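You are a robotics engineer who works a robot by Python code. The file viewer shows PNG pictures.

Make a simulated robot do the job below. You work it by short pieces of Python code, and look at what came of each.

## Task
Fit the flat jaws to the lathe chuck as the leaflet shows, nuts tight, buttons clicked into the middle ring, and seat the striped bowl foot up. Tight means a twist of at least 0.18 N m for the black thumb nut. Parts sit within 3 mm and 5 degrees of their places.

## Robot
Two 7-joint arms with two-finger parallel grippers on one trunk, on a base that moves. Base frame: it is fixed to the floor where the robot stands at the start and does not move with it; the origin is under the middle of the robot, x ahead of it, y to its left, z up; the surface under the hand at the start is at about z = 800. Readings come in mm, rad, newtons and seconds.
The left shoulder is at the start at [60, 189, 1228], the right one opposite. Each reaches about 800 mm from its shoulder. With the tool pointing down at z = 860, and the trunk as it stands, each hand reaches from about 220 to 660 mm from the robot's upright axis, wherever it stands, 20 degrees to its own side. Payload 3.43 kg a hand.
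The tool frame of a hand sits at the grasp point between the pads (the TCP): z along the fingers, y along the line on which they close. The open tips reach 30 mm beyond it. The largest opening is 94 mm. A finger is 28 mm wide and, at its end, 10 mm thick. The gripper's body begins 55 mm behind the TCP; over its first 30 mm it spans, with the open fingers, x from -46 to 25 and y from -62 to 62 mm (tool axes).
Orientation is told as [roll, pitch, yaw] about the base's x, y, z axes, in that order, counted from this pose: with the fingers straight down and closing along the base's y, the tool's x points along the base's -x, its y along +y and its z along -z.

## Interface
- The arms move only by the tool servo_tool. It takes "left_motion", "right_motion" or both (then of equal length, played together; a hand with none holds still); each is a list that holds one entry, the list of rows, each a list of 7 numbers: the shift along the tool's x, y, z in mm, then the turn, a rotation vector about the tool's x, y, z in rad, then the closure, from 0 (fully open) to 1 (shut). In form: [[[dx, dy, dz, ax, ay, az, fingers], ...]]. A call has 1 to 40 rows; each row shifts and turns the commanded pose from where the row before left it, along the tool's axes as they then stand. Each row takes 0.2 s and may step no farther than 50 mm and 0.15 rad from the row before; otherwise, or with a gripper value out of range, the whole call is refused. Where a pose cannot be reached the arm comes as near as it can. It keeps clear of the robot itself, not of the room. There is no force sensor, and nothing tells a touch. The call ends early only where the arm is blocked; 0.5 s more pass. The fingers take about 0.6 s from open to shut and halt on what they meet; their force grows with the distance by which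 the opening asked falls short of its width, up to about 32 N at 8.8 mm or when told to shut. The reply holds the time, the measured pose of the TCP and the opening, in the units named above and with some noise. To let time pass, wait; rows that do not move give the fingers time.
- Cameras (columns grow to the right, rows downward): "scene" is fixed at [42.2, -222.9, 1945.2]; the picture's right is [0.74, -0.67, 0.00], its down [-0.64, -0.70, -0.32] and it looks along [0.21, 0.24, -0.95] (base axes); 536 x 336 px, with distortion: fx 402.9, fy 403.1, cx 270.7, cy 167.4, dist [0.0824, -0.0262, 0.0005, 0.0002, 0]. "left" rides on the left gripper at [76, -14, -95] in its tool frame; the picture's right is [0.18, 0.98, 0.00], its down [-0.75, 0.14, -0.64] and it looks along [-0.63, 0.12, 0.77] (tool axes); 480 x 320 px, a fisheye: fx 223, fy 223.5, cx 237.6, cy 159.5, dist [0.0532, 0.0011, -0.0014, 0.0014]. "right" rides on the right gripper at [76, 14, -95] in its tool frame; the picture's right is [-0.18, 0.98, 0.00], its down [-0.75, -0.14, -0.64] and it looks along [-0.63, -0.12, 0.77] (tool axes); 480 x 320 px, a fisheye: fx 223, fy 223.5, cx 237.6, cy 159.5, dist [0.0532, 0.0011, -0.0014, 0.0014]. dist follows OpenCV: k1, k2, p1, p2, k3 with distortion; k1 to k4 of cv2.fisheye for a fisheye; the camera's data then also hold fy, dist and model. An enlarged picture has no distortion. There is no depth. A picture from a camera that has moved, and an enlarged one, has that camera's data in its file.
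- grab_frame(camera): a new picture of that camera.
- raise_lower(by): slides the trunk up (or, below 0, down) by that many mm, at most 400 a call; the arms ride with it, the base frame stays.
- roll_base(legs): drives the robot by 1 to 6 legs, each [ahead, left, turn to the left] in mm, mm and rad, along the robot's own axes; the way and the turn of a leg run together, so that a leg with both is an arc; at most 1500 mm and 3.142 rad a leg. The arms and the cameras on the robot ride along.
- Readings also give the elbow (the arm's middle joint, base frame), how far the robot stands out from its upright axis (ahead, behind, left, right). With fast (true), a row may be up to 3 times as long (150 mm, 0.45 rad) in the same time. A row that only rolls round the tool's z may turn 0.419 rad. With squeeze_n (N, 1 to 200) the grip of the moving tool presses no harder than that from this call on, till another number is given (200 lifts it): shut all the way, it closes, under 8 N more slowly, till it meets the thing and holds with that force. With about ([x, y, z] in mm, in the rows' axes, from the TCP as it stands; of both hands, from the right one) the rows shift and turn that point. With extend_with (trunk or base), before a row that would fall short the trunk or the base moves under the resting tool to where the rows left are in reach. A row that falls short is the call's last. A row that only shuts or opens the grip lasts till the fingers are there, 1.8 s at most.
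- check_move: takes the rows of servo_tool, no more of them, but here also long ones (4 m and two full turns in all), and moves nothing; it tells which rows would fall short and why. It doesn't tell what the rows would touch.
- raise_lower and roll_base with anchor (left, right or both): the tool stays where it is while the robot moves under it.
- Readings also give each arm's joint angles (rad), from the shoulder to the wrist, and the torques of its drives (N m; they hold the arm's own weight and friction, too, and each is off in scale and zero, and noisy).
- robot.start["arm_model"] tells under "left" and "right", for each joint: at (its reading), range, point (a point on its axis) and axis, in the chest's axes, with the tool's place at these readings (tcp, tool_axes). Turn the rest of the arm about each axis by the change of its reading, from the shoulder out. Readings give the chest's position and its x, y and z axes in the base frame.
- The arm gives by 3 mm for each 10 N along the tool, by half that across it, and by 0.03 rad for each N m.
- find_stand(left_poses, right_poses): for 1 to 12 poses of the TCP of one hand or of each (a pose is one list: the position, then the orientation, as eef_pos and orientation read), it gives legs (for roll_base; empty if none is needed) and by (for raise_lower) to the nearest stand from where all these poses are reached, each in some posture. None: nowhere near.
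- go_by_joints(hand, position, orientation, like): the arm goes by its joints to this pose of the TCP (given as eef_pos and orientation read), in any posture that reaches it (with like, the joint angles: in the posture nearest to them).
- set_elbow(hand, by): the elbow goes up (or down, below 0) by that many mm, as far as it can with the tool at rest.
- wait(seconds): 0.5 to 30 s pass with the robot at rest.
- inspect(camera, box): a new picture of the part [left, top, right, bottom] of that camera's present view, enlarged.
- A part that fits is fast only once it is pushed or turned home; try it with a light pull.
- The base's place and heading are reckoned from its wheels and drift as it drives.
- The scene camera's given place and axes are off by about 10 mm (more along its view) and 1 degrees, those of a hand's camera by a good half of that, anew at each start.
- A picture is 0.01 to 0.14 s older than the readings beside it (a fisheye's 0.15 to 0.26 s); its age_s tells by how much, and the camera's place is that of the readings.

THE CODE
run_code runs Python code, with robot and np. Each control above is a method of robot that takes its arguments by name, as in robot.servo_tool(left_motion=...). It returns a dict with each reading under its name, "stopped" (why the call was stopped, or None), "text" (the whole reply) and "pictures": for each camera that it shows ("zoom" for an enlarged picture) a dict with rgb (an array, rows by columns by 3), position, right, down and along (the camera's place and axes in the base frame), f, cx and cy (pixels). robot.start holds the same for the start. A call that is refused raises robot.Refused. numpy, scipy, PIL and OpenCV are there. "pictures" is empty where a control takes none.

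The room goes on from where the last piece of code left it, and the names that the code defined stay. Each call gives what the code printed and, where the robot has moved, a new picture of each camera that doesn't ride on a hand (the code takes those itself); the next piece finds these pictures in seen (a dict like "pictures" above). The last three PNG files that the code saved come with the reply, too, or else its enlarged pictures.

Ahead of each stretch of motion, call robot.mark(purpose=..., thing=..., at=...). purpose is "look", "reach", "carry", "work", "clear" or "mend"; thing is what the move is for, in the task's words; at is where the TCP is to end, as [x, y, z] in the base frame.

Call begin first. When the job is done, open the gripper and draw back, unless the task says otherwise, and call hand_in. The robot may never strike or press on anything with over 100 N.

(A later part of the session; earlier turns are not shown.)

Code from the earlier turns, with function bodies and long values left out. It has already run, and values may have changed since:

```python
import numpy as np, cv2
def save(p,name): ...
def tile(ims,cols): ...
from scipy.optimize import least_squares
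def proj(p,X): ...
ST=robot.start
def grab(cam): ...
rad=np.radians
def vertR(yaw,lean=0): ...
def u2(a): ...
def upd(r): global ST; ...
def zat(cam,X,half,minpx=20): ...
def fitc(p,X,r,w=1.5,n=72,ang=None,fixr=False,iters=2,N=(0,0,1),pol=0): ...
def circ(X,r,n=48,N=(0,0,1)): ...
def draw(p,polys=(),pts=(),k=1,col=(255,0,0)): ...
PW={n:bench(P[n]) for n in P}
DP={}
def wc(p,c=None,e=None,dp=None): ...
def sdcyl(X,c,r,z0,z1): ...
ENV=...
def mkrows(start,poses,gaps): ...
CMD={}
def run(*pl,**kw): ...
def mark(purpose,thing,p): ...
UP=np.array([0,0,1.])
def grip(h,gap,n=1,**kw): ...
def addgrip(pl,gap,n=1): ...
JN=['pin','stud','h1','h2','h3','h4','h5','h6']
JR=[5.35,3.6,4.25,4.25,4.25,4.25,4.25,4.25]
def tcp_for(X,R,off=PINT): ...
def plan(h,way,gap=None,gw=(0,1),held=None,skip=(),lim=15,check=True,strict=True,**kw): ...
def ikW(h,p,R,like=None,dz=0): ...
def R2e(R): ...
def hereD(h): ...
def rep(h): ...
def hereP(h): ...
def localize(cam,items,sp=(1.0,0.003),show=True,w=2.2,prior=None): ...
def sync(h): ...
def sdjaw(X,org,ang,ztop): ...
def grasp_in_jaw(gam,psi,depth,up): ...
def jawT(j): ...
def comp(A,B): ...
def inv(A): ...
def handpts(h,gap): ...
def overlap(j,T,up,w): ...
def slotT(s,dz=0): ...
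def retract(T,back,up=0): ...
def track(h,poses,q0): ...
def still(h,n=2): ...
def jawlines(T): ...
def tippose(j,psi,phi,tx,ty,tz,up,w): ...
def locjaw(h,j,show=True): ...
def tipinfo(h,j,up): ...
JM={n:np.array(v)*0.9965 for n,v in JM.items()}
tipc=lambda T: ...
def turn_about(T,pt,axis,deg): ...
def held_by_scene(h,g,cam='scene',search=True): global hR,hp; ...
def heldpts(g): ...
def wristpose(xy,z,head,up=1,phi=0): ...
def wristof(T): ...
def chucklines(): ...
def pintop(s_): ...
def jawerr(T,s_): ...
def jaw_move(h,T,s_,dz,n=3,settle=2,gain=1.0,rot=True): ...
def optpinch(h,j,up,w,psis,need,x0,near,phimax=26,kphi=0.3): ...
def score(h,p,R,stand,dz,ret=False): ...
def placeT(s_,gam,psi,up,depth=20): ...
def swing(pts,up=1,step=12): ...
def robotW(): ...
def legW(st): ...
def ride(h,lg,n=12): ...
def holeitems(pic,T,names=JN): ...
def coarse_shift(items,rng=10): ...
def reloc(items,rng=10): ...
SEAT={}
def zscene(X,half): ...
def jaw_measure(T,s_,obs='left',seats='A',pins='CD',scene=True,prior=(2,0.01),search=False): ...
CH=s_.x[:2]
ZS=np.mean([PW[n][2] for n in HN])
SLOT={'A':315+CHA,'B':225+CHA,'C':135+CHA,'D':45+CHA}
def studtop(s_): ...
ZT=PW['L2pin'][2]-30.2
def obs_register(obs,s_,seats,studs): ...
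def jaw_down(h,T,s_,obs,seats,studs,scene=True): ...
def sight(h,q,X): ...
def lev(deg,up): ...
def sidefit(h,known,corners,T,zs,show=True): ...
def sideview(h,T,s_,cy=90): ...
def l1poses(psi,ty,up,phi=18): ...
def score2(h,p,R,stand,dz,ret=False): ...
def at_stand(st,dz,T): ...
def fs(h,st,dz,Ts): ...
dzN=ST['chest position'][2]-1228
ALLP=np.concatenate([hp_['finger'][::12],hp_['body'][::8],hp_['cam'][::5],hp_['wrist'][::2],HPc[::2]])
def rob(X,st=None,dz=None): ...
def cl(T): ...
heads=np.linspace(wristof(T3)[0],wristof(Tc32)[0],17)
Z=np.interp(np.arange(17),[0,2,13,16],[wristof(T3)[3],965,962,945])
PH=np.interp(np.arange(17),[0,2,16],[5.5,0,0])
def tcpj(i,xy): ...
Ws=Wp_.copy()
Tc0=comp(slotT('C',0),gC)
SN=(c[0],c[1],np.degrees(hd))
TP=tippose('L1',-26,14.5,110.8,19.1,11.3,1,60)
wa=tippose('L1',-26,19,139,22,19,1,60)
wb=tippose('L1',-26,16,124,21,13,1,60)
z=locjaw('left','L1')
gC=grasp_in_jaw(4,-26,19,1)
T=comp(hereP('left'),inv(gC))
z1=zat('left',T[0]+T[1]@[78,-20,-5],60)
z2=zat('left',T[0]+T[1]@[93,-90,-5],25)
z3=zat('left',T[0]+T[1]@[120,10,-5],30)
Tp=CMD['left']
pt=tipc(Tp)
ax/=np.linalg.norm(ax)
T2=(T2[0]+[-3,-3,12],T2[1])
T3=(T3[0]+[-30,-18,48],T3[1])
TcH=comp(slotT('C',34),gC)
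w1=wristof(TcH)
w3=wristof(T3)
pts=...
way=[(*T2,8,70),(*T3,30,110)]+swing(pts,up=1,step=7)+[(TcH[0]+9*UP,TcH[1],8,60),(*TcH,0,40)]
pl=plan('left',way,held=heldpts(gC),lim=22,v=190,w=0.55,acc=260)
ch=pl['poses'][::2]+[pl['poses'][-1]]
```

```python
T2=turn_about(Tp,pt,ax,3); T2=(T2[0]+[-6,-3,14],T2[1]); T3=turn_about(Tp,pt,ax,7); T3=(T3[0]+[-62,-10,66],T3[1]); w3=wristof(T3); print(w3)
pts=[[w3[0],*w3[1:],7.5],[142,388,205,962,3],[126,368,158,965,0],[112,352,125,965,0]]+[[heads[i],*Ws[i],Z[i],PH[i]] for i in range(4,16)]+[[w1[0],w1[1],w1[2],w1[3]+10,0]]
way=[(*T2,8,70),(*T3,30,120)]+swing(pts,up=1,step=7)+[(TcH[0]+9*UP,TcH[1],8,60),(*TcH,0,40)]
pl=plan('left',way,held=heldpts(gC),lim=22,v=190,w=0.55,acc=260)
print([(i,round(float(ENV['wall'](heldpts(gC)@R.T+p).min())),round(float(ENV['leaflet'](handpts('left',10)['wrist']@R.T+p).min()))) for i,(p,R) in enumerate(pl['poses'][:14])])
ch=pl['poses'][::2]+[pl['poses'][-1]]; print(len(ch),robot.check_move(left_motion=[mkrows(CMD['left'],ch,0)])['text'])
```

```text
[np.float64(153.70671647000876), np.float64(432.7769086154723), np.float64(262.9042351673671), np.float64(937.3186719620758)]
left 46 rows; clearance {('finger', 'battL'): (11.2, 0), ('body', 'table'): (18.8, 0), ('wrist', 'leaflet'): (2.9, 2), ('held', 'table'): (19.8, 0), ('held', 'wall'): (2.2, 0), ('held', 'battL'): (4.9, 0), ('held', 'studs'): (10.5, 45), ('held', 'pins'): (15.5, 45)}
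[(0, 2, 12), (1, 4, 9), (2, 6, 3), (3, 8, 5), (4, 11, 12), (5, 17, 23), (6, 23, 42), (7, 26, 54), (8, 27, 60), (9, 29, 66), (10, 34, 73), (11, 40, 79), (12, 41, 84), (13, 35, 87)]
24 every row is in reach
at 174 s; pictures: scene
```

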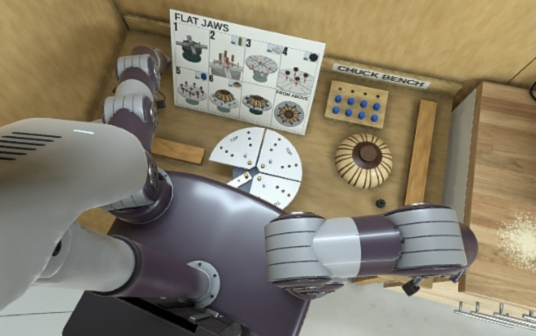

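```python
T2=turn_about(turn_about(Tp,pt,ax,2),pt,UP,1); T2=(T2[0]+[-6,-2,14],T2[1]); T3=turn_about(turn_about(Tp,pt,ax,6),pt,UP,2.5); T3=(T3[0]+[-66,-7,66],T3[1]); w3=wristof(T3); print(w3)
pts=[[w3[0],*w3[1:],8.5],[143,384,208,963,3],[126,366,158,965,0],[112,352,125,965,0]]+[[heads[i],*Ws[i],Z[i],PH[i]] for i in range(4,16)]+[[w1[0],w1[1],w1[2],w1[3]+10,0]]
way=[(*T2,8,70),(*T3,30,120)]+swing(pts,up=1,step=7)+[(TcH[0]+9*UP,TcH[1],8,60),(*TcH,0,40)]
pl=plan('left',way,held=heldpts(gC),lim=22,v=190,w=0.55,acc=260)
cs=[(i,round(float(ENV['wall'](heldpts(gC)@R.T+p).min())),round(float(ENV['leaflet'](handpts('left',10)['wrist']@R.T+p).min()))) for i,(p,R) in enumerate(pl['poses'][:12])]; print(cs)
ch=pl['poses'][::2]+[pl['poses'][-1]]; t=robot.check_move(left_motion=[mkrows(CMD['left'],ch,0)])['text']; print(t)
assert 'every row' in t and min(c_[2] for c_ in cs)>=10
# split where the overhead camera sees the whole jaw
plA=dict(pl,rows=pl['rows'][:36],end=pl['poses'][35]); 
print(len(pl['rows']),pl['poses'][35][0])
```

```text
[np.float64(156.20671647000876), np.float64(432.52542481654075), np.float64(275.26380832492976), np.float64(941.3456619680029)]
left 47 rows; clearance {('finger', 'battL'): (12.2, 0), ('body', 'table'): (20.1, 0), ('wrist', 'leaflet'): (10.4, 2), ('held', 'table'): (20.5, 0), ('held', 'wall'): (2.2, 0), ('held', 'battL'): (5.9, 0), ('held', 'leaflet'): (20.4, 28), ('held', 'studs'): (10.5, 46), ('held', 'pins'): (15.5, 46)}
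[(0, 2, 14), (1, 4, 14), (2, 5, 10), (3, 7, 16), (4, 9, 23), (5, 16, 27), (6, 22, 43), (7, 26, 55), (8, 27, 61), (9, 28, 66), (10, 32, 71), (11, 37, 76)]
every row is in reach
47 [286.66 132.66 960.89]
at 174 s; pictures: scene
```

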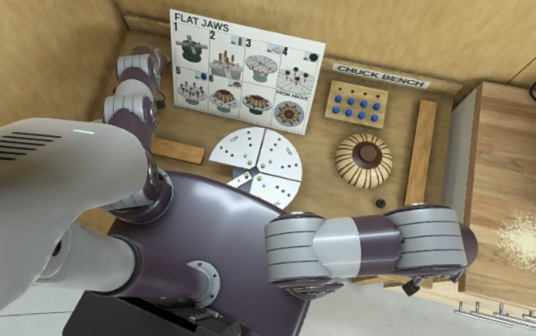

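```python
sw=swing(pts,up=1,step=7); hs_=np.unwrap([rad(wristof(s_[:2])[0]) for s_ in sw]); k=int(np.argmin(np.abs(np.degrees(hs_)+38)))
way=[(*T2,8,70),(*T3,30,120)]+sw[:k]+[(sw[k][0],sw[k][1],0)]
pl=plan('left',way,held=heldpts(gC),lim=18,v=195,w=0.57,acc=260); assert len(pl['rows'])<=39
mark('carry','flat jaw',Tc0[0]); addgrip(pl,0,1); run(pl)
T,gC2,z=held_by_scene('left',gC)
save(draw(z,jawlines(T)),'a.png')
```

```text
left 37 rows; clearance {('finger', 'battL'): (12.3, 0), ('wrist', 'leaflet'): (10.5, 2), ('held', 'wall'): (2.2, 0), ('held', 'battL'): (6.1, 0)}
t 182.0 left at [269.48 119.41 960.19] err [-3.74  0.02  0.72] [ 0.06  0.39 -0.61] gap 10.1 q [ 1.37  1.04  1.03  1.62 -1.8  -1.43 -2.09] tq [-0.46 -9.35 -2.43  2.36 -0.98 -1.8  -0.18] cz 1235.1
coarse 113.7 (np.float64(-1.0), np.float64(-2.0))
jaw fit n=8 maxres px 0.08 sd [0.28 0.21 0.64 0.26 0.26 0.11]
jaw [408.16  98.56 963.52] [169.41  -0.71   0.16] tip [113.34  18.53  -4.97] axis tilt [ 0.28 89.65  0.22]
at 182 s; pictures: scene, a.png
```

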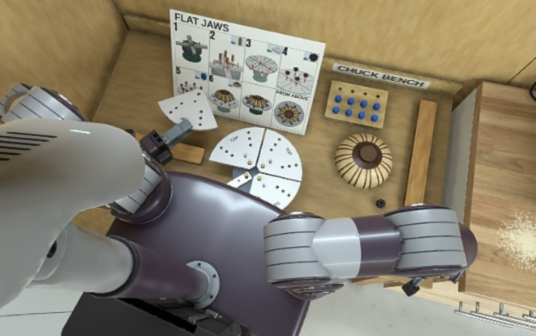

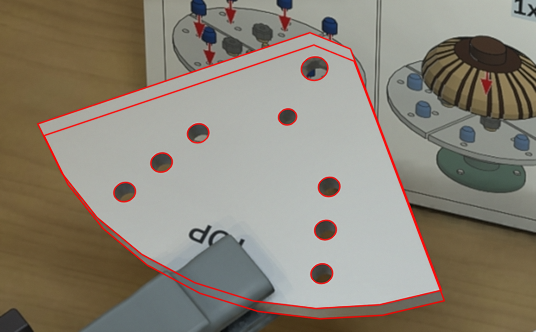

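```python
gC=gC2; TcH=comp(slotT('C',32),gC); Tc0=comp(slotT('C',0),gC); w1=wristof(TcH); w0=wristof(CMD['left']); print(w0,w1,score2('left',*Tc0,SN,dzN,True))
pts=[w0,[-57,78,230,955],[w1[0],w1[1],w1[2],w1[3]+11]]
way=swing(pts,up=1,step=7)+[(TcH[0]+9*UP,TcH[1],8,60),(*TcH,0,40)]
pl=plan('left',way,held=heldpts(gC),lim=18,v=170,w=0.5,acc=260)
t=robot.check_move(left_motion=[mkrows(CMD['left'],pl['poses']+[Tc0,retract(Tc0,25)],0)])['text']; print(t); assert 'every row' in t
addgrip(pl,0,3); run(pl)
T=comp(hereP('left'),inv(gC))
T=jaw_measure(T,'C',obs=None,seats='AB',pins='AD',search=False)
z1=zat('left',studtop('C'),14); z2=zat('left',pintop('C'),16); z3=zat('left',T[0]+T[1]@[60,-20,0],70)
save(tile([draw(z,jawlines(T)+chucklines()) for z in(z1,z2,z3)],3),'b.png')
```

```text
[np.float64(-36.83678141577576), np.float64(109.148302491604), np.float64(242.2936827064196), np.float64(959.4649338108394)] [np.float64(-72.16978411046338), np.float64(54.59875883782441), np.float64(199.5952616402404), np.float64(936.0393817167554)] (np.float64(0.1750296381287173), array([ 1.7 ,  1.34,  1.01,  1.49, -2.69, -0.93, -1.86]))
left 12 rows; clearance {('held', 'studs'): (8.5, 11), ('held', 'pins'): (13.5, 11)}
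every row is in reach
t 185.8 left at [113.44   6.09 936.57] err [-3.93  1.64 -0.25] [ 0.17 -0.   -0.59] gap 10.1 q [ 1.72  1.2   1.06  1.58 -2.72 -0.91 -1.84] tq [ 0.11 -6.96  0.56  4.72 -0.63 -2.   -0.11] cz 1235.1
jaw fit n=5 maxres px 0.08 sd [0.42 0.26 1.5  0.5  0.56 0.19]
pin hole [ 3.28  1.76 31.53] stud hole [ 3.28  1.48 31.57] yaw,pitch,roll [-0.66 -0.09 -0.11]
at 186 s; pictures: scene, a.png, b.png
```

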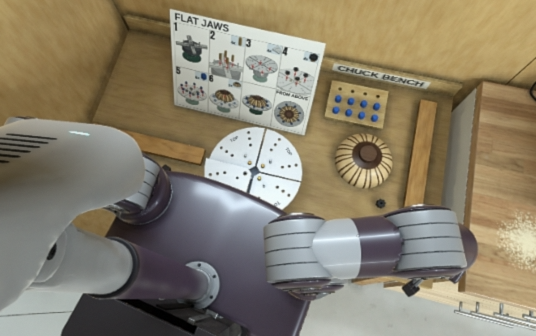

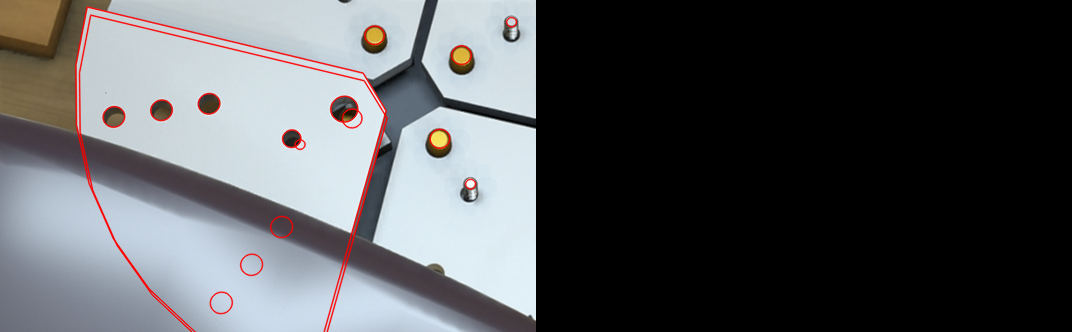

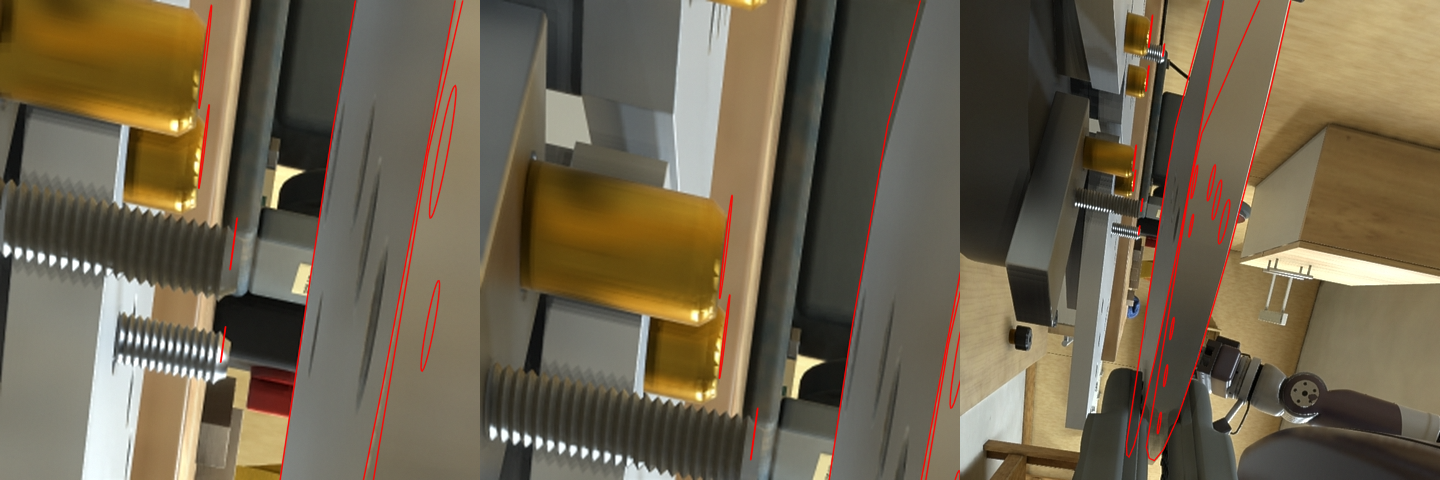

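```python
T=jaw_move('left',T,'C',27,n=3,settle=2)
T=jaw_measure(T,'C',obs=None,seats='AB',pins='AD',prior=(1.2,0.006))
z1=zat('left',studtop('C')+2*UP,10); z2=zat('left',pintop('C')+5*UP,12); z3=zat('left',T[0]+T[1]@[60,-20,0],70)
bl=[circ(T[0]+T[1]@np.r_[JM[n],-10],r_,24,T[1][:,2]) for n,r_ in zip(JN,JR)]+[circ(studtop('C'),2,16),circ(pintop('C'),4,16)]
save(tile([draw(z,jawlines(T)[:2]+bl) for z in(z1,z2,z3)]+[z1['rgb']],4),'b.png')
```

```text
t 186.9 left at [117.76   3.49 932.79] err [-2.26  1.12  0.67] [ 0.09  0.1  -0.69] gap 10.1 q [ 1.7   1.23  1.06  1.56 -2.69 -0.92 -1.86] tq [-0.8  -7.32  0.76  4.87 -0.56 -2.01 -0.13] cz 1236.2
jaw fit n=5 maxres px 0.10 sd [0.3  0.19 1.03 0.32 0.34 0.14]
pin hole [-0.87 -0.28 26.97] stud hole [-0.87 -0.32 26.96] yaw,pitch,roll [-0.09  0.    0.02]
at 187 s; pictures: scene, a.png, b.png
```

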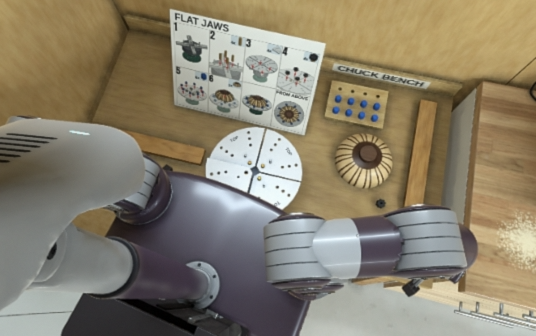

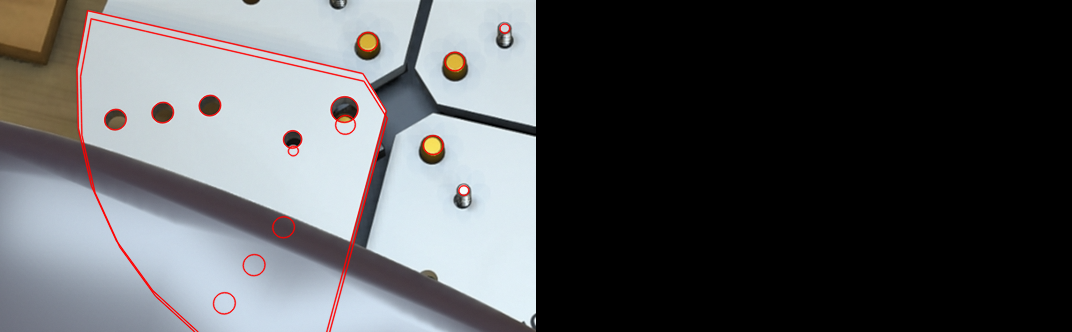

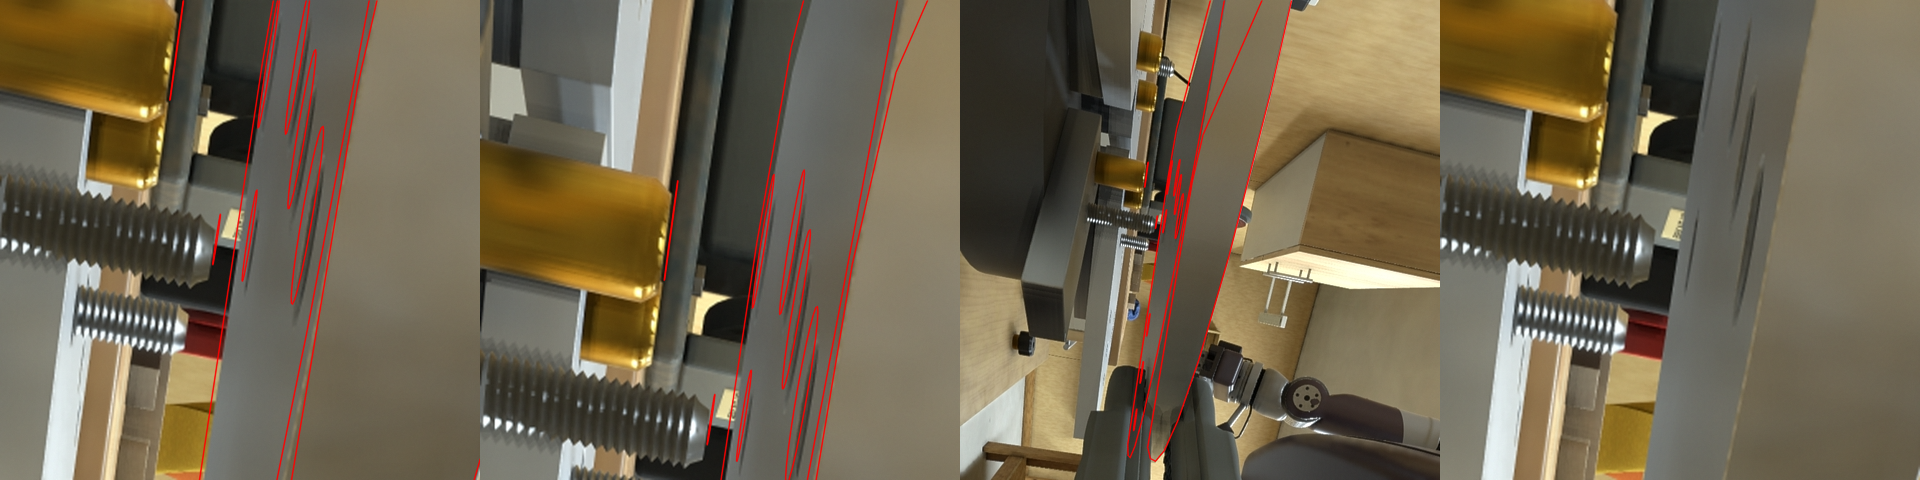

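```python
o_=wc(zscene(T[0],40))['position']; d=o_-(T[0]+T[1]@[45,0,0]); T=(T[0]+d/d[2]*0.8,T[1]); jawerr(T,'C')
T=jaw_move('left',T,'C',26.2,n=2,settle=1,rot=False,gain=0.9)
T=jaw_measure(T,'C',obs=None,seats='AB',pins='AD',prior=(0.8,0.004))
```

```text
pin hole [-0.79 -0.04 27.77] stud hole [-0.79 -0.08 27.76] yaw,pitch,roll [-0.09  0.    0.02]
t 187.6 left at [117.35   4.5  929.36] err [-2.14  1.66 -1.2 ] [ 0.15  0.04 -0.71] gap 10.1 q [ 1.7   1.24  1.06  1.55 -2.69 -0.92 -1.86] tq [-0.65 -7.    1.06  4.95 -0.54 -1.91 -0.16] cz 1236.2
jaw fit n=5 maxres px 0.18 sd [0.21 0.15 0.73 0.22 0.23 0.12]
pin hole [ 0.11 -0.07 26.03] stud hole [ 0.11 -0.13 26.03] yaw,pitch,roll [-0.14  0.01  0.03]
at 188 s; pictures: scene, a.png
```

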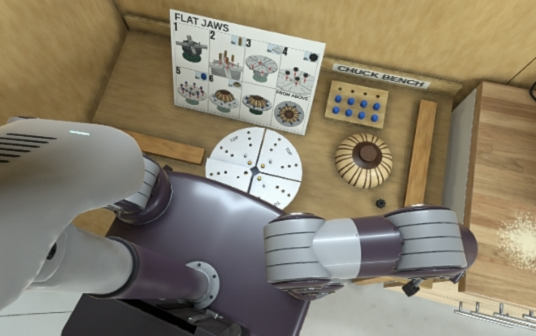

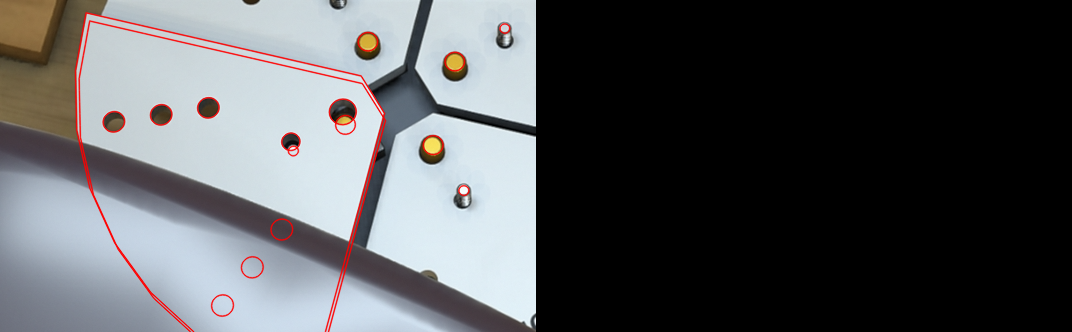

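```python
T=jaw_down('left',T,'C',None,'AB','AD')
z3=zat('left',np.r_[CH,905]+60*u2(rad(SLOT['C'])),70); save(z3['rgb'],'b.png')
```

```text
t 188.9 left at [116.55   5.06 917.16] err [-2.94  2.36 -1.37] [ 0.05  0.17 -0.79] gap 10.1 q [ 1.7   1.28  1.05  1.51 -2.69 -0.93 -1.85] tq [-0.33 -7.08  0.98  4.77 -0.58 -2.03 -0.13] cz 1236.2
jaw fit n=6 maxres px 0.39 sd [0.39 0.25 1.51 0.51 0.69 0.13]
pin hole [-0.55  0.4  15.39] stud hole [-0.56  0.26 14.97] yaw,pitch,roll [-0.36  1.01 -0.76]
t 190.0 left at [116.29   5.37 904.5 ] err [-3.12  2.35  1.71] [-0.52 -0.42 -0.68] gap 10.1 q [ 1.71  1.35  1.03  1.45 -2.71 -0.95 -1.85] tq [-0.79 -7.11 -0.28  1.91 -0.19 -0.11  0.07] cz 1236.5
t 190.7 left at [116.65   5.12 901.55] err [-2.76  2.11 -1.24] [ 0.17  0.07 -0.5 ] gap 25.9 q [ 1.71  1.34  1.03  1.45 -2.71 -0.94 -1.84] tq [-0.16 -7.09  0.04  3.23 -0.38 -1.26  0.01] cz 1236.2
jaw fit n=4 maxres px 0.24 sd [0.49 0.31 1.77 0.82 1.09 0.28]
pin hole [-0.04 -0.81 -0.12] stud hole [-0.04 -0.76 -0.18] yaw,pitch,roll [0.11 0.16 0.57]
at 191 s; pictures: scene, a.png, b.png
```

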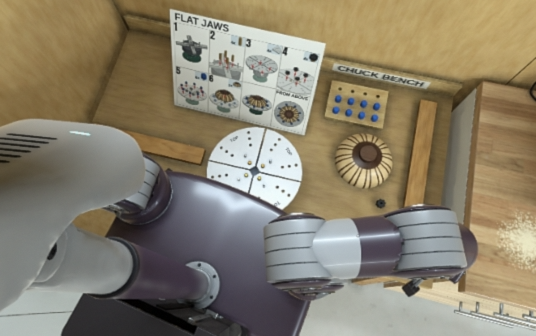

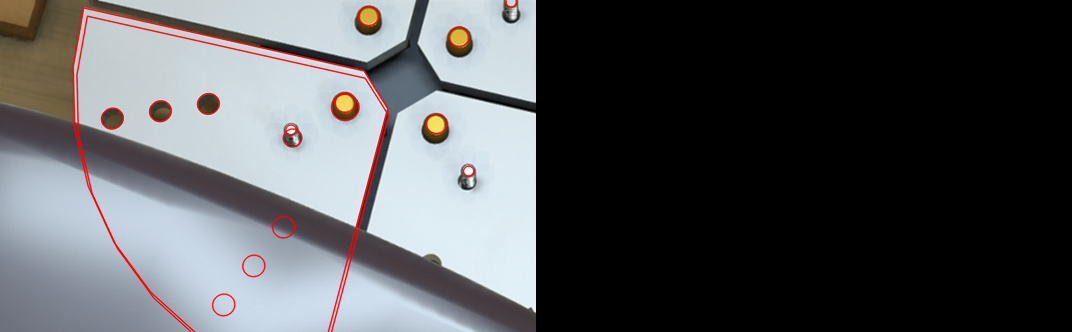

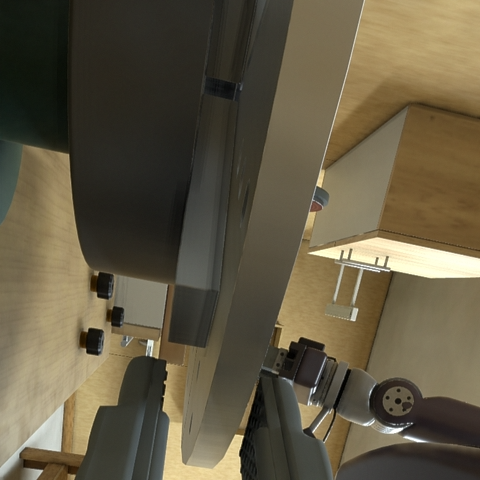

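```python
SEAT['C']=slotT('C'); ENV['jawC']=lambda X:sdjaw(X,CH,SLOT['C'],ZS+10)
zl=[zat('left',PW['nut%d'%i]-10*UP,18) for i in(1,2)]; zr=[zat('right',PW['nut%d'%i]-8*UP,18) for i in(1,2,3,4)]
def nutlines(c,ph=None):
    L=[circ(c,3.4),circ(c-2*UP,13),circ(c-14*UP,13),circ(c-21.2*UP,9)]
    return L
save(tile([draw(z,sum([nutlines(PW['nut%d'%i]) for i in(1,2,3,4)],[])) for z in zl+zr],3),'a.png')
print(wc(zl[0])['position'],wc(zr[0])['position'])
```

```text
[159.93 126.72 887.59] [   5.37 -501.11 1049.6 ]
at 191 s; pictures: a.png
```

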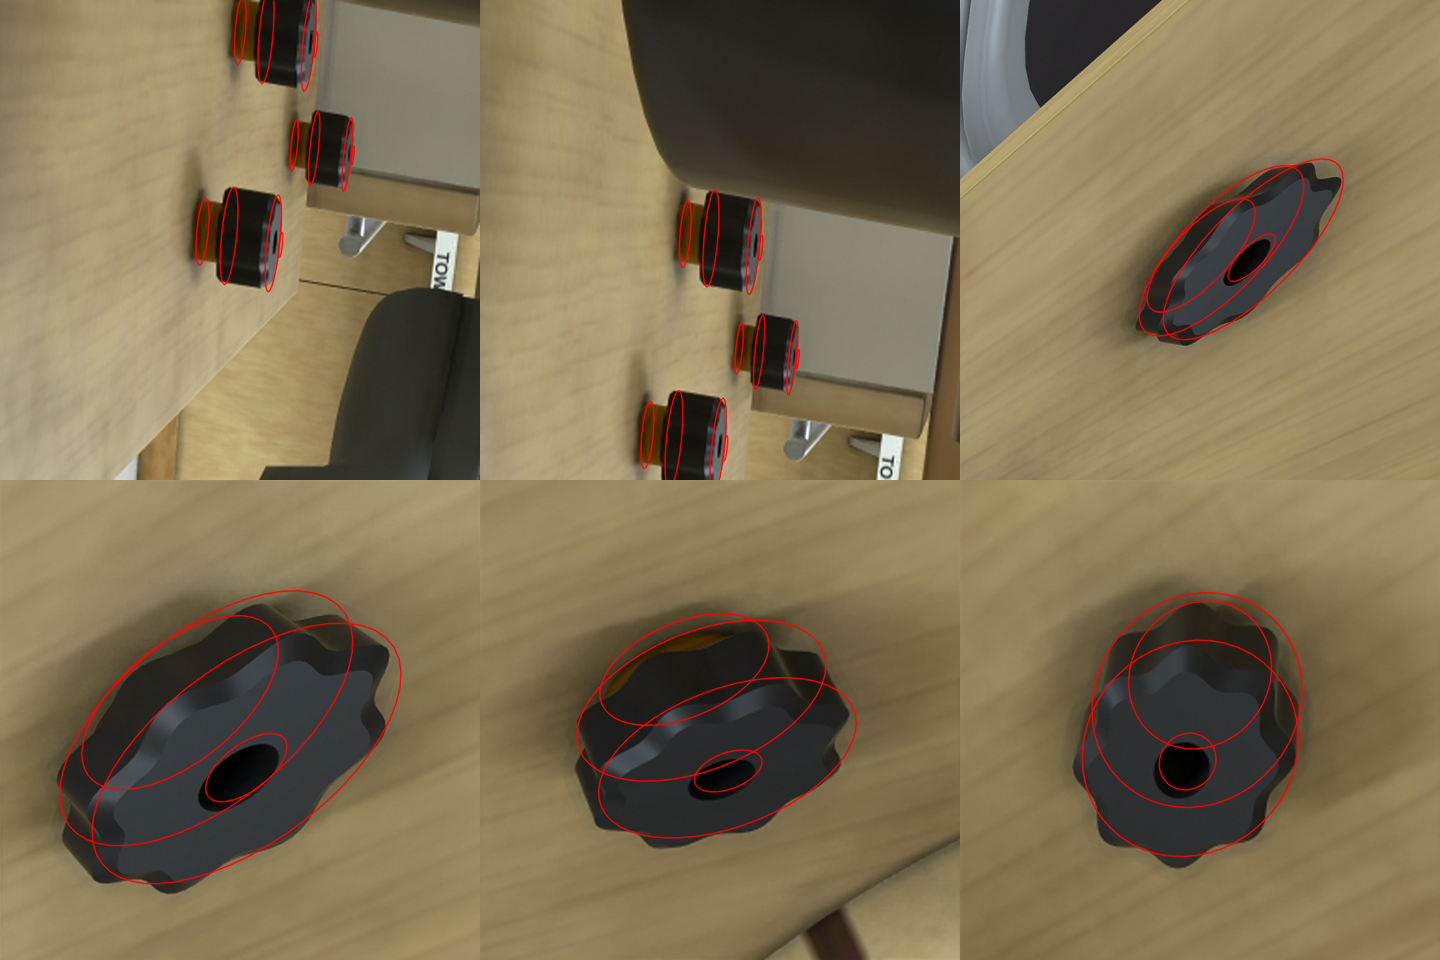

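```python
def star(c,ph,R0,A,n=96,ax=None):
    t=np.linspace(0,2*np.pi,n,endpoint=False); r_=R0+A*np.cos(8*(t-ph)); return np.array(c)+np.stack([r_*np.cos(t),r_*np.sin(t),0*t],1)
def sdgen(P,pts):
    a=P; b=np.roll(P,-1,0); e=b-a; w=pts[:,None]-a[None]; t=np.clip((w*e).sum(-1)/(e*e).sum(-1),0,1); d=np.linalg.norm(w-t[...,None]*e,axis=2).min(1)
    c1=(a[None,:,1]>pts[:,None,1])!=(b[None,:,1]>pts[:,None,1]); xi=a[None,:,0]+(pts[:,None,1]-a[None,:,1])*e[None,:,0]/(e[None,:,1]+1e-12)
    return np.where((c1&(pts[:,None,0]<xi)).sum(1)%2==1,-d,d)
def darkcontour(p,X):
    v=cv2.GaussianBlur(p['rgb'].astype(np.float32),(0,0),1.2); yel=v[...,0]-v[...,2]; m=(yel<0.42*np.median(yel[yel>15])).astype(np.uint8)
    n,lab=cv2.connectedComponents(m); uv=proj(wc(p),X)[0].round().astype(int); l=lab[uv[1],uv[0]]
    cs=cv2.findContours((lab==l).astype(np.uint8),cv2.RETR_EXTERNAL,cv2.CHAIN_APPROX_NONE)[0]; return max(cs,key=len)[::4,0].astype(float)
NS=dict(R0=12.1,A=0.9,z1=1.5,z2=13.5)
def fitnut(p,c,free=False):
    q=wc(p); pts=darkcontour(p,c-3*UP+[6,0,0]); pxmm=q['f']/((c-q['position'])@q['along'])
    def res(x):
        R0,A,z2=x[3:6] if free else (NS['R0'],NS['A'],NS['z2']); cc=c+np.r_[x[:2],0]
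        P=[proj(q,star(cc,x[2],R0-1.5,A,64))]+[proj(q,star(cc-z*UP,x[2],R0,A,64)) for z in np.linspace(NS['z1'],z2,5)]
        return np.min([sdgen(k,pts) for k in P],0)/pxmm
    best=None
    for ph in np.radians([0,15,30]):
        s=least_squares(res,[0,0,ph]+([12.1,0.9,13.5] if free else []),loss='soft_l1',f_scale=0.2,diff_step=None,x_scale=[1,1,.1]+([1,1,1] if free else []),max_nfev=25)
        if best is None or s.cost<best.cost: best=s
    x=best.x; x[2]%=np.pi/4; return x,np.median(np.abs(best.fun)),pts
NPH={}; ims=[]
for i,z in zip((1,2,3,4),zr):
    c=PW['nut%d'%i]; x,e,pts=fitnut(z,c,True); Xf,rr,rms,inl=fitc(z,c+np.r_[x[:2],0],3.4,1.0,iters=3); print(i,x[:2],np.degrees(x[2]),x[3:],e,'hole',Xf-c,rr)
    NPH[i]=x[2]; cc=c+np.r_[x[:2],0]; ims.append(draw(z,[np.r_[s_,s_[:1]] for s_ in(star(cc,x[2],x[3]-1.5,x[4]),star(cc-1.5*UP,x[2],x[3],x[4]),star(cc-x[5]*UP,x[2],x[3],x[4]))]))
save(tile(ims,4),'a.png')
```

```text
1 [ 0.25 -0.83] 17.24987467715281 [12.45  0.89 13.14] 0.08168155106925032 hole [ 0.5  -0.55  0.  ] 3.3696847700845507
2 [ 0.49 -0.8 ] 26.258569987131278 [12.38  0.98 12.81] 0.07424928625106131 hole [ 0.82 -0.58  0.  ] 3.3828339190275005
3 [ 0.78 -0.78] 16.569196935803305 [12.45  1.   12.83] 0.13769298504081356 hole [ 1.26 -0.7   0.  ] 3.388992208567311
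4 [ 0.41 -0.99] 15.987989383353598 [12.41  0.93 13.27] 0.06721261212122445 hole [ 0.6  -1.08  0.  ] 3.3828265183167714
at 191 s; pictures: a.png
```

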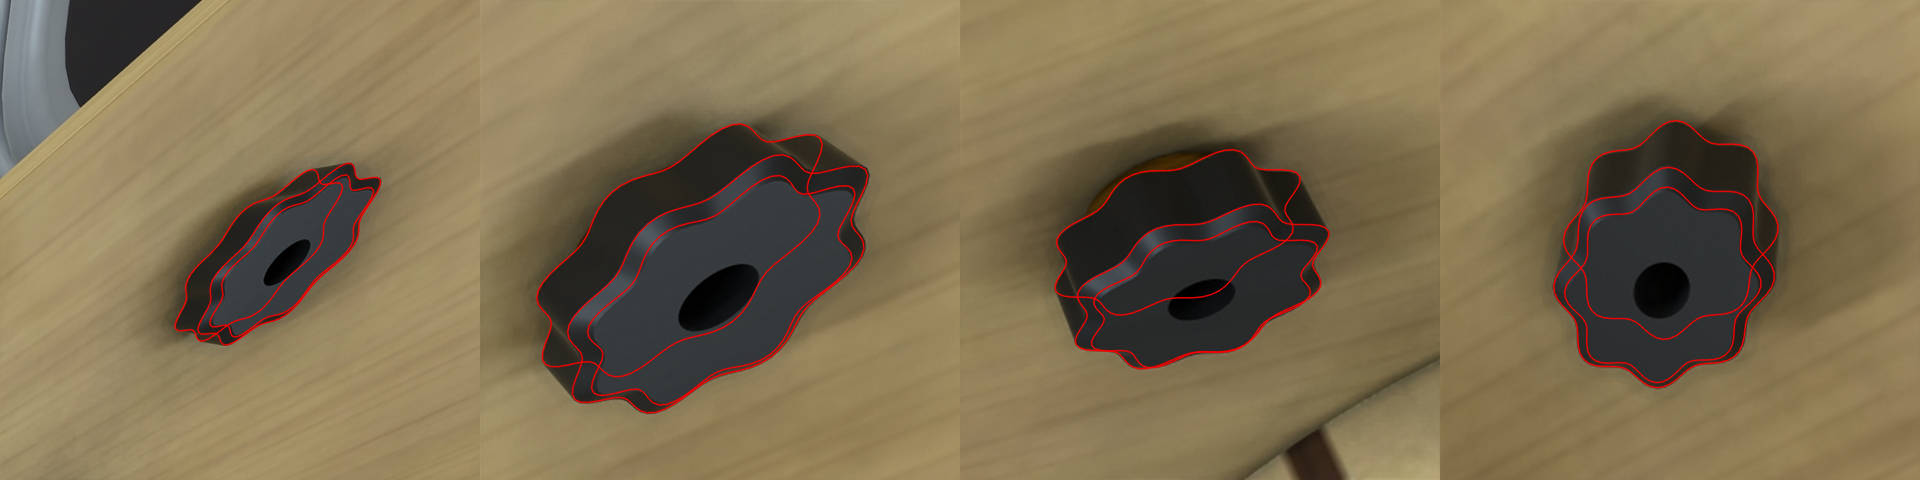

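```python
NS.update(R0=12.42,A=0.95,z2=13.0)
H0=CMD['left']; Ta=retract(H0,24,1); Tb=wristpose([58,262],893,295,1,0)
pl=plan('left',[(*Ta,12,70),(*Tb,0,110)],lim=20,gap=26)
print(track('left',pl['poses'],ST['left_joint angles'])[::2].round(2))
mark('clear','flat jaw',Tb[0]); run(pl)
mark('reach','thumb nut',hereP('right')[0]+70*UP)
r=upd(robot.raise_lower(by=70)); CMD['left']=(CMD['left'][0]+70*UP,CMD['left'][1]); CMD['right']=(CMD['right'][0]+70*UP,CMD['right'][1])
upd(robot.wait(seconds=0.5)); rep('left'); rep('right')
z=zat('left',np.r_[CH,920],70); save(draw(z,[circ(studtop(k),2) for k in'ABCD']+[circ(pintop(k),4) for k in'ABCD']+sum([jawlines(SEAT[k])[2:] for k in'ABCD'],[])),'a.png')
```

```text
left 6 rows; clearance {('finger', 'chuck'): (11.3, 0), ('finger', 'jawC'): (4.5, 2)}
[[ 1.71  1.33  1.03  1.44 -2.7  -0.96 -1.84]
 [ 1.74  1.32  0.97  1.44 -2.72 -1.02 -1.8 ]
 [ 1.69  1.35  0.88  1.43 -2.61 -1.11 -1.83]]
t 192.2 left at [142.57  79.04 892.84] err [-2.07  2.83 -0.16] [ 0.28 -0.08 -0.87] gap 25.9 q [ 1.69  1.33  0.91  1.39 -2.62 -1.14 -1.81] tq [-0.04 -8.33 -1.35  2.19 -0.39 -1.16 -0.06] cz 1236.2
t 194.1 left at [143.07  78.47 963.27] err [-1.56  2.27  0.27] [ 0.13 -0.2  -0.81] gap 25.9 q [ 1.69  1.3   0.94  1.39 -2.61 -1.15 -1.81] tq [-0.45 -8.71 -1.35  2.41 -0.32 -1.2  -0.01] cz 1302.2
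t 194.1 right at [  76.57 -570.3  1060.84] err [-2.11 -0.44  0.42] [-0.08 -0.02 -0.05] gap 40.1 q [ 1.11 -0.24  1.34  1.69 -0.9  -0.01  0.04] tq [ 0.39 -6.29 -8.75 -3.45 -0.01 -0.25 -0.01] cz 1302.2
at 194 s; pictures: scene, a.png
```

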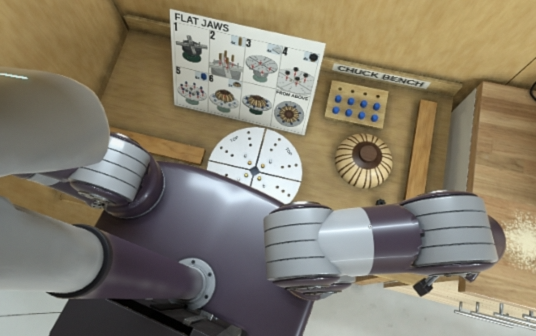

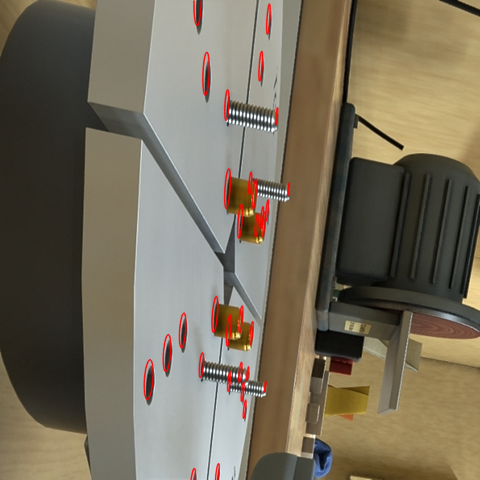

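```python
for i in(1,2,3,4): ENV['nut%d'%i]=(lambda c:(lambda X:sdcyl(X,c,13.4,ZT,821.2)))(PW['nut%d'%i].copy())
dzN=ST['chest position'][2]-1228
def nutyaw(i,want): ph=np.degrees(NPH[i])+22.5; return ph+45*np.round((want-ph)/45)
NTIP=10.0  # fingertips this far below the nut's top
def nutpose(c,yaw,up=0): R=vertR(rad(yaw)); return tcp_for(np.array(c)+(up-NTIP)*UP,R),R
y4=nutyaw(4,40); Th=nutpose(PW['nut4'],y4,18); Tg=nutpose(PW['nut4'],y4)
Q=ikW('right',*Th); Q=Q[np.abs(Q[:,4])<0.5]; print(Q[::max(1,len(Q)//8)].round(2))
pl=plan('right',[(Th[0]+40*UP,Th[1],35),(*Th,0,110)],gap=38,lim=30,strict=False)
print(track('right',pl['poses'],ST['right_joint angles']).round(2))
```

```text
[[ 1.03  0.62  1.63  0.55 -0.    0.35 -1.87]
 [ 1.03  0.63  1.56  0.64 -0.    0.31 -1.87]
 [ 1.03  0.65  1.49  0.72 -0.    0.28 -1.87]
 [ 1.03  0.68  1.41  0.81 -0.    0.24 -1.87]
 [ 1.03  0.71  1.33  0.9  -0.    0.21 -1.87]
 [ 1.03  0.74  1.25  0.98 -0.    0.17 -1.87]
 [ 1.03  0.78  1.16  1.07 -0.    0.14 -1.87]
 [ 1.03  0.82  1.06  1.15 -0.    0.11 -1.87]
 [ 1.03  0.87  0.96  1.24 -0.    0.07 -1.87]
 [ 1.03  0.92  0.85  1.34 -0.    0.04 -1.87]
 [ 1.03  0.99  0.72  1.43 -0.44  0.   -1.61]
 [ 1.03  1.06  0.58  1.54  0.   -0.03 -1.88]
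 [ 1.03  1.14  0.41  1.66  0.   -0.07 -1.88]
 [ 1.03  1.27  0.18  1.8   0.   -0.1  -1.88]]
right 13 rows; clearance {('finger', 'nut4'): (9.6, 12), ('finger', 'table'): (29.1, 12)}
[[ 1.1  -0.18  1.3   1.7  -0.3  -0.03 -0.57]
 [ 1.11 -0.1   1.27  1.69 -0.45 -0.05 -0.49]
 [ 1.11 -0.02  1.25  1.66 -0.68 -0.06 -0.37]
 [ 1.11  0.08  1.22  1.62 -0.84 -0.06 -0.34]
 [ 1.1   0.19  1.18  1.6  -0.93 -0.06 -0.36]
 [ 1.1   0.31  1.12  1.58 -0.98 -0.06 -0.42]
 [ 1.09  0.43  1.03  1.58 -0.99 -0.06 -0.51]
 [ 1.07  0.55  0.93  1.58 -0.95 -0.05 -0.66]
 [ 1.06  0.69  0.81  1.61 -0.81 -0.04 -0.89]
 [ 1.04  0.84  0.66  1.64 -0.46 -0.03 -1.33]
 [ 1.03  0.9   0.68  1.56 -0.49 -0.01 -1.36]
 [ 1.03  0.96  0.71  1.47 -0.37  0.   -2.03]
 [ 1.03  0.99  0.72  1.43 -0.44  0.   -1.61]]
at 194 s; pictures: scene
```

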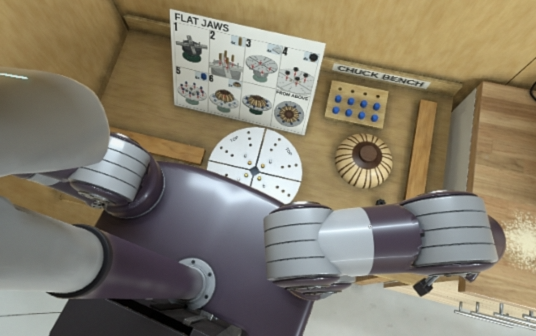

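```python
mark('reach','thumb nut',Tg[0]); addgrip(pl,38,3); run(pl)
print([l for l in ST['text'].split('\n') if 'allow' in l])
z=zat('right',PW['nut4']-5*UP,22); localize('right',[(z,PW['nut4'],3.4)],sp=(1.2,0.001),w=2.5)
x,e,pts=fitnut(z,PW['nut4']); print(x[:2],np.degrees(x[2]),e)
def nutdraw(c,ph): return [np.r_[s_,s_[:1]] for s_ in(star(c,ph,NS['R0']-1.5,NS['A']),star(c-1.5*UP,ph,NS['R0'],NS['A']),star(c-13*UP,ph,NS['R0'],NS['A']))]+[circ(c,3.4),circ(c-21.2*UP,8.5)]
save(tile([draw(z,nutdraw(PW['nut4'],NPH[4])),grab('right')['rgb']],2),'a.png')
```

```text
t 198.1 right at [  97.83 -569.5   857.35] err [-2.45 -3.21 -1.83] [ 0.15 -0.01 -0.06] gap 39.0 q [ 1.04  1.    0.68  1.46 -1.45  0.   -0.43] tq [  0.87 -12.9   -6.15  -1.39   0.03   0.06   0.04] cz 1301.7
["right joints allow a turn about the tool's z of: [6.283, -3.84]"]
right loc n=1 [-0.47  2.41  0.92] [0. 0. 0.] maxres 0.1 r [3.37] true-cmd [-1.44 -0.97 -0.91]
[-0.2  -0.18] 15.640552064020385 0.14502931245777068
at 198 s; pictures: scene, a.png
```

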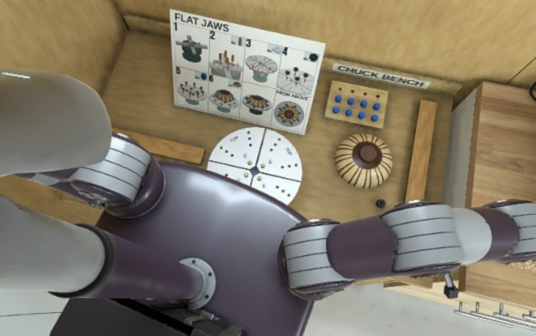

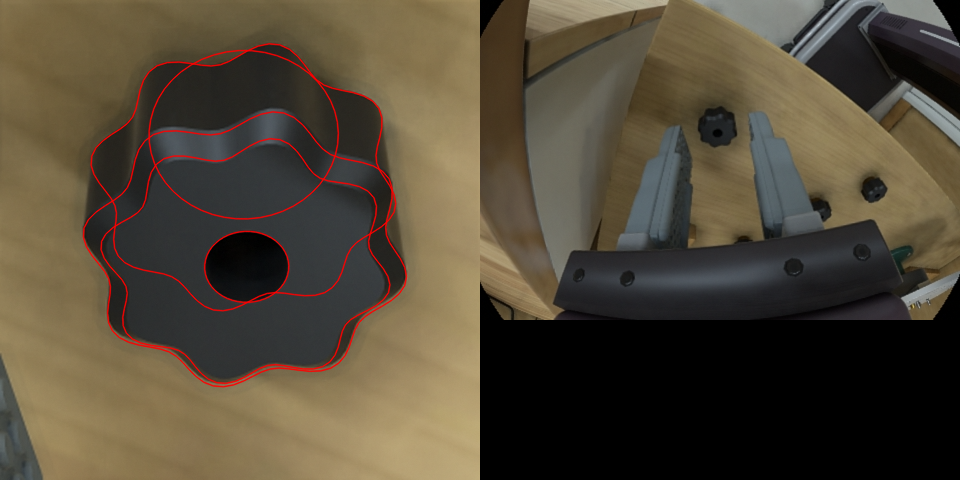

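```python
sync('right'); pl=plan('right',[(Tg[0]+8*UP,Tg[1],5),(*Tg,0,60)],check=False); addgrip(pl,38,1); addgrip(pl,0,1); addgrip(pl,0,1); run(pl)
z=zat('right',PW['nut4']-5*UP,22); DP[('right',ST['time_s'])]=np.zeros(6)
Xf,rr,rms,inl=fitc(z,PW['nut4'],3.4,2.5,iters=3); p,R=hereD('right'); print('hole in tool axes',R.T@(Xf-p),rr,inl)
save(tile([draw(z,nutdraw(Xf,NPH[4])),grab('right')['rgb']],2),'a.png')
```

```text
t 199.6 right at [  99.76 -568.98  842.55] err [-0.53 -2.69  1.36] [0.18 0.01 0.03] gap 23.6 q [ 1.03  1.05  0.7   1.4  -1.45  0.   -0.43] tq [  0.43 -12.92  -6.63  -1.22   0.02   0.01   0.02] cz 1301.7
hole in tool axes [-0.73  0.07 20.82] 3.3884665230768385 1.0
at 200 s; pictures: scene, a.png
```

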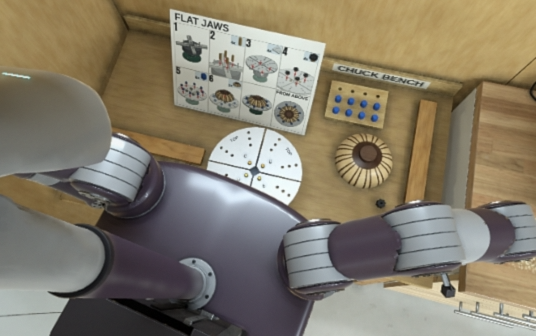

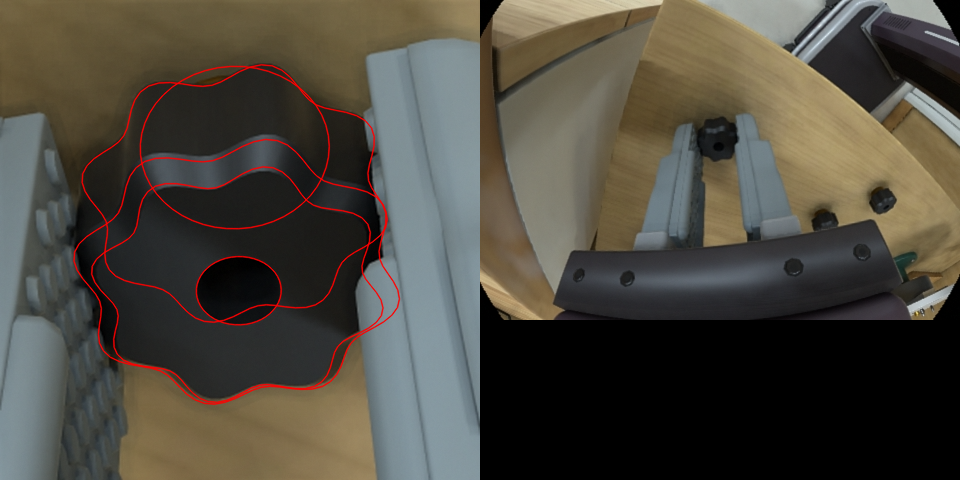

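```python
ENV.pop('nut4')
NH=21.2; nutpts=np.concatenate([circ(np.array([0,0,z]),r_,12) for z,r_ in[(20.5,13),(34,13),(41.7,8.5)]])
def carry_nut(k,yaw,above=3.5):
    p0,R0_=CMD['right']; R=vertR(rad(yaw)); tgt=tcp_for(studtop(k)+(above+NH-NTIP)*UP,R)
    y0=np.degrees(np.arctan2(-R0_[1,0],-R0_[0,0])); dy=(yaw-y0+60)%360-60
    mid=np.r_[p0[:2]*0.55+tgt[:2]*0.45+[25,0],975]
    way=[(p0+45*UP,vertR(rad(y0+0.06*dy)),40,140),(mid,vertR(rad(y0+0.5*dy)),110),(tgt+22*UP,vertR(rad(y0+0.97*dy)),20),(tgt,R,0,70)]
    pl=plan('right',way,held=nutpts,lim=18,w=0.7,v=240); print('robot',min(rob(np.r_[hpR['cam'],hpR['wrist'][:80]]@R_.T+p).min() for p,R_ in pl['poses']))
    return pl,tgt
hpR=handpts('right',24)
pl,tgt=carry_nut('A',183.5)
mark('carry','thumb nut',tgt); addgrip(pl,0,3); run(pl)
print([l for l in ST['text'].split('\n') if 'allow' in l])
zr_=zat('right',studtop('A')+5*UP,24); zl_=zat('left',studtop('A')+5*UP,22)
p,R=hereP('right'); c=p+R@[0,0,20.5]
L=nutdraw(c,rad(183.5-22.5))+[circ(studtop('A'),2),circ(studtop('A')-14*UP,3.6),circ(pintop('A'),4)]
save(tile([draw(zr_,L),draw(zl_,L),zr_['rgb'],zl_['rgb']],4),'a.png')
```

```text
right 23 rows; clearance {('held', 'table'): (7.2, 0), ('held', 'studs'): (6.2, 22), ('finger', 'studs'): (17.6, 22), ('held', 'pins'): (13.8, 22), ('held', 'jawA'): (17.1, 22)}
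robot 79.44585933644754
t 205.3 right at [ 258.41 -129.12  970.23] err [ 3.89 -1.68  1.5 ] [ 0.2   0.17 -0.12] gap 23.6 q [-0.64  0.76  0.42  1.96 -1.8  -0.   -0.93] tq [  0.5  -11.98  -6.4   -1.69   0.04   0.04   0.04] cz 1300.9
["right joints allow a turn about the tool's z of: [6.283, -3.142]"]
at 205 s; pictures: scene, a.png
```

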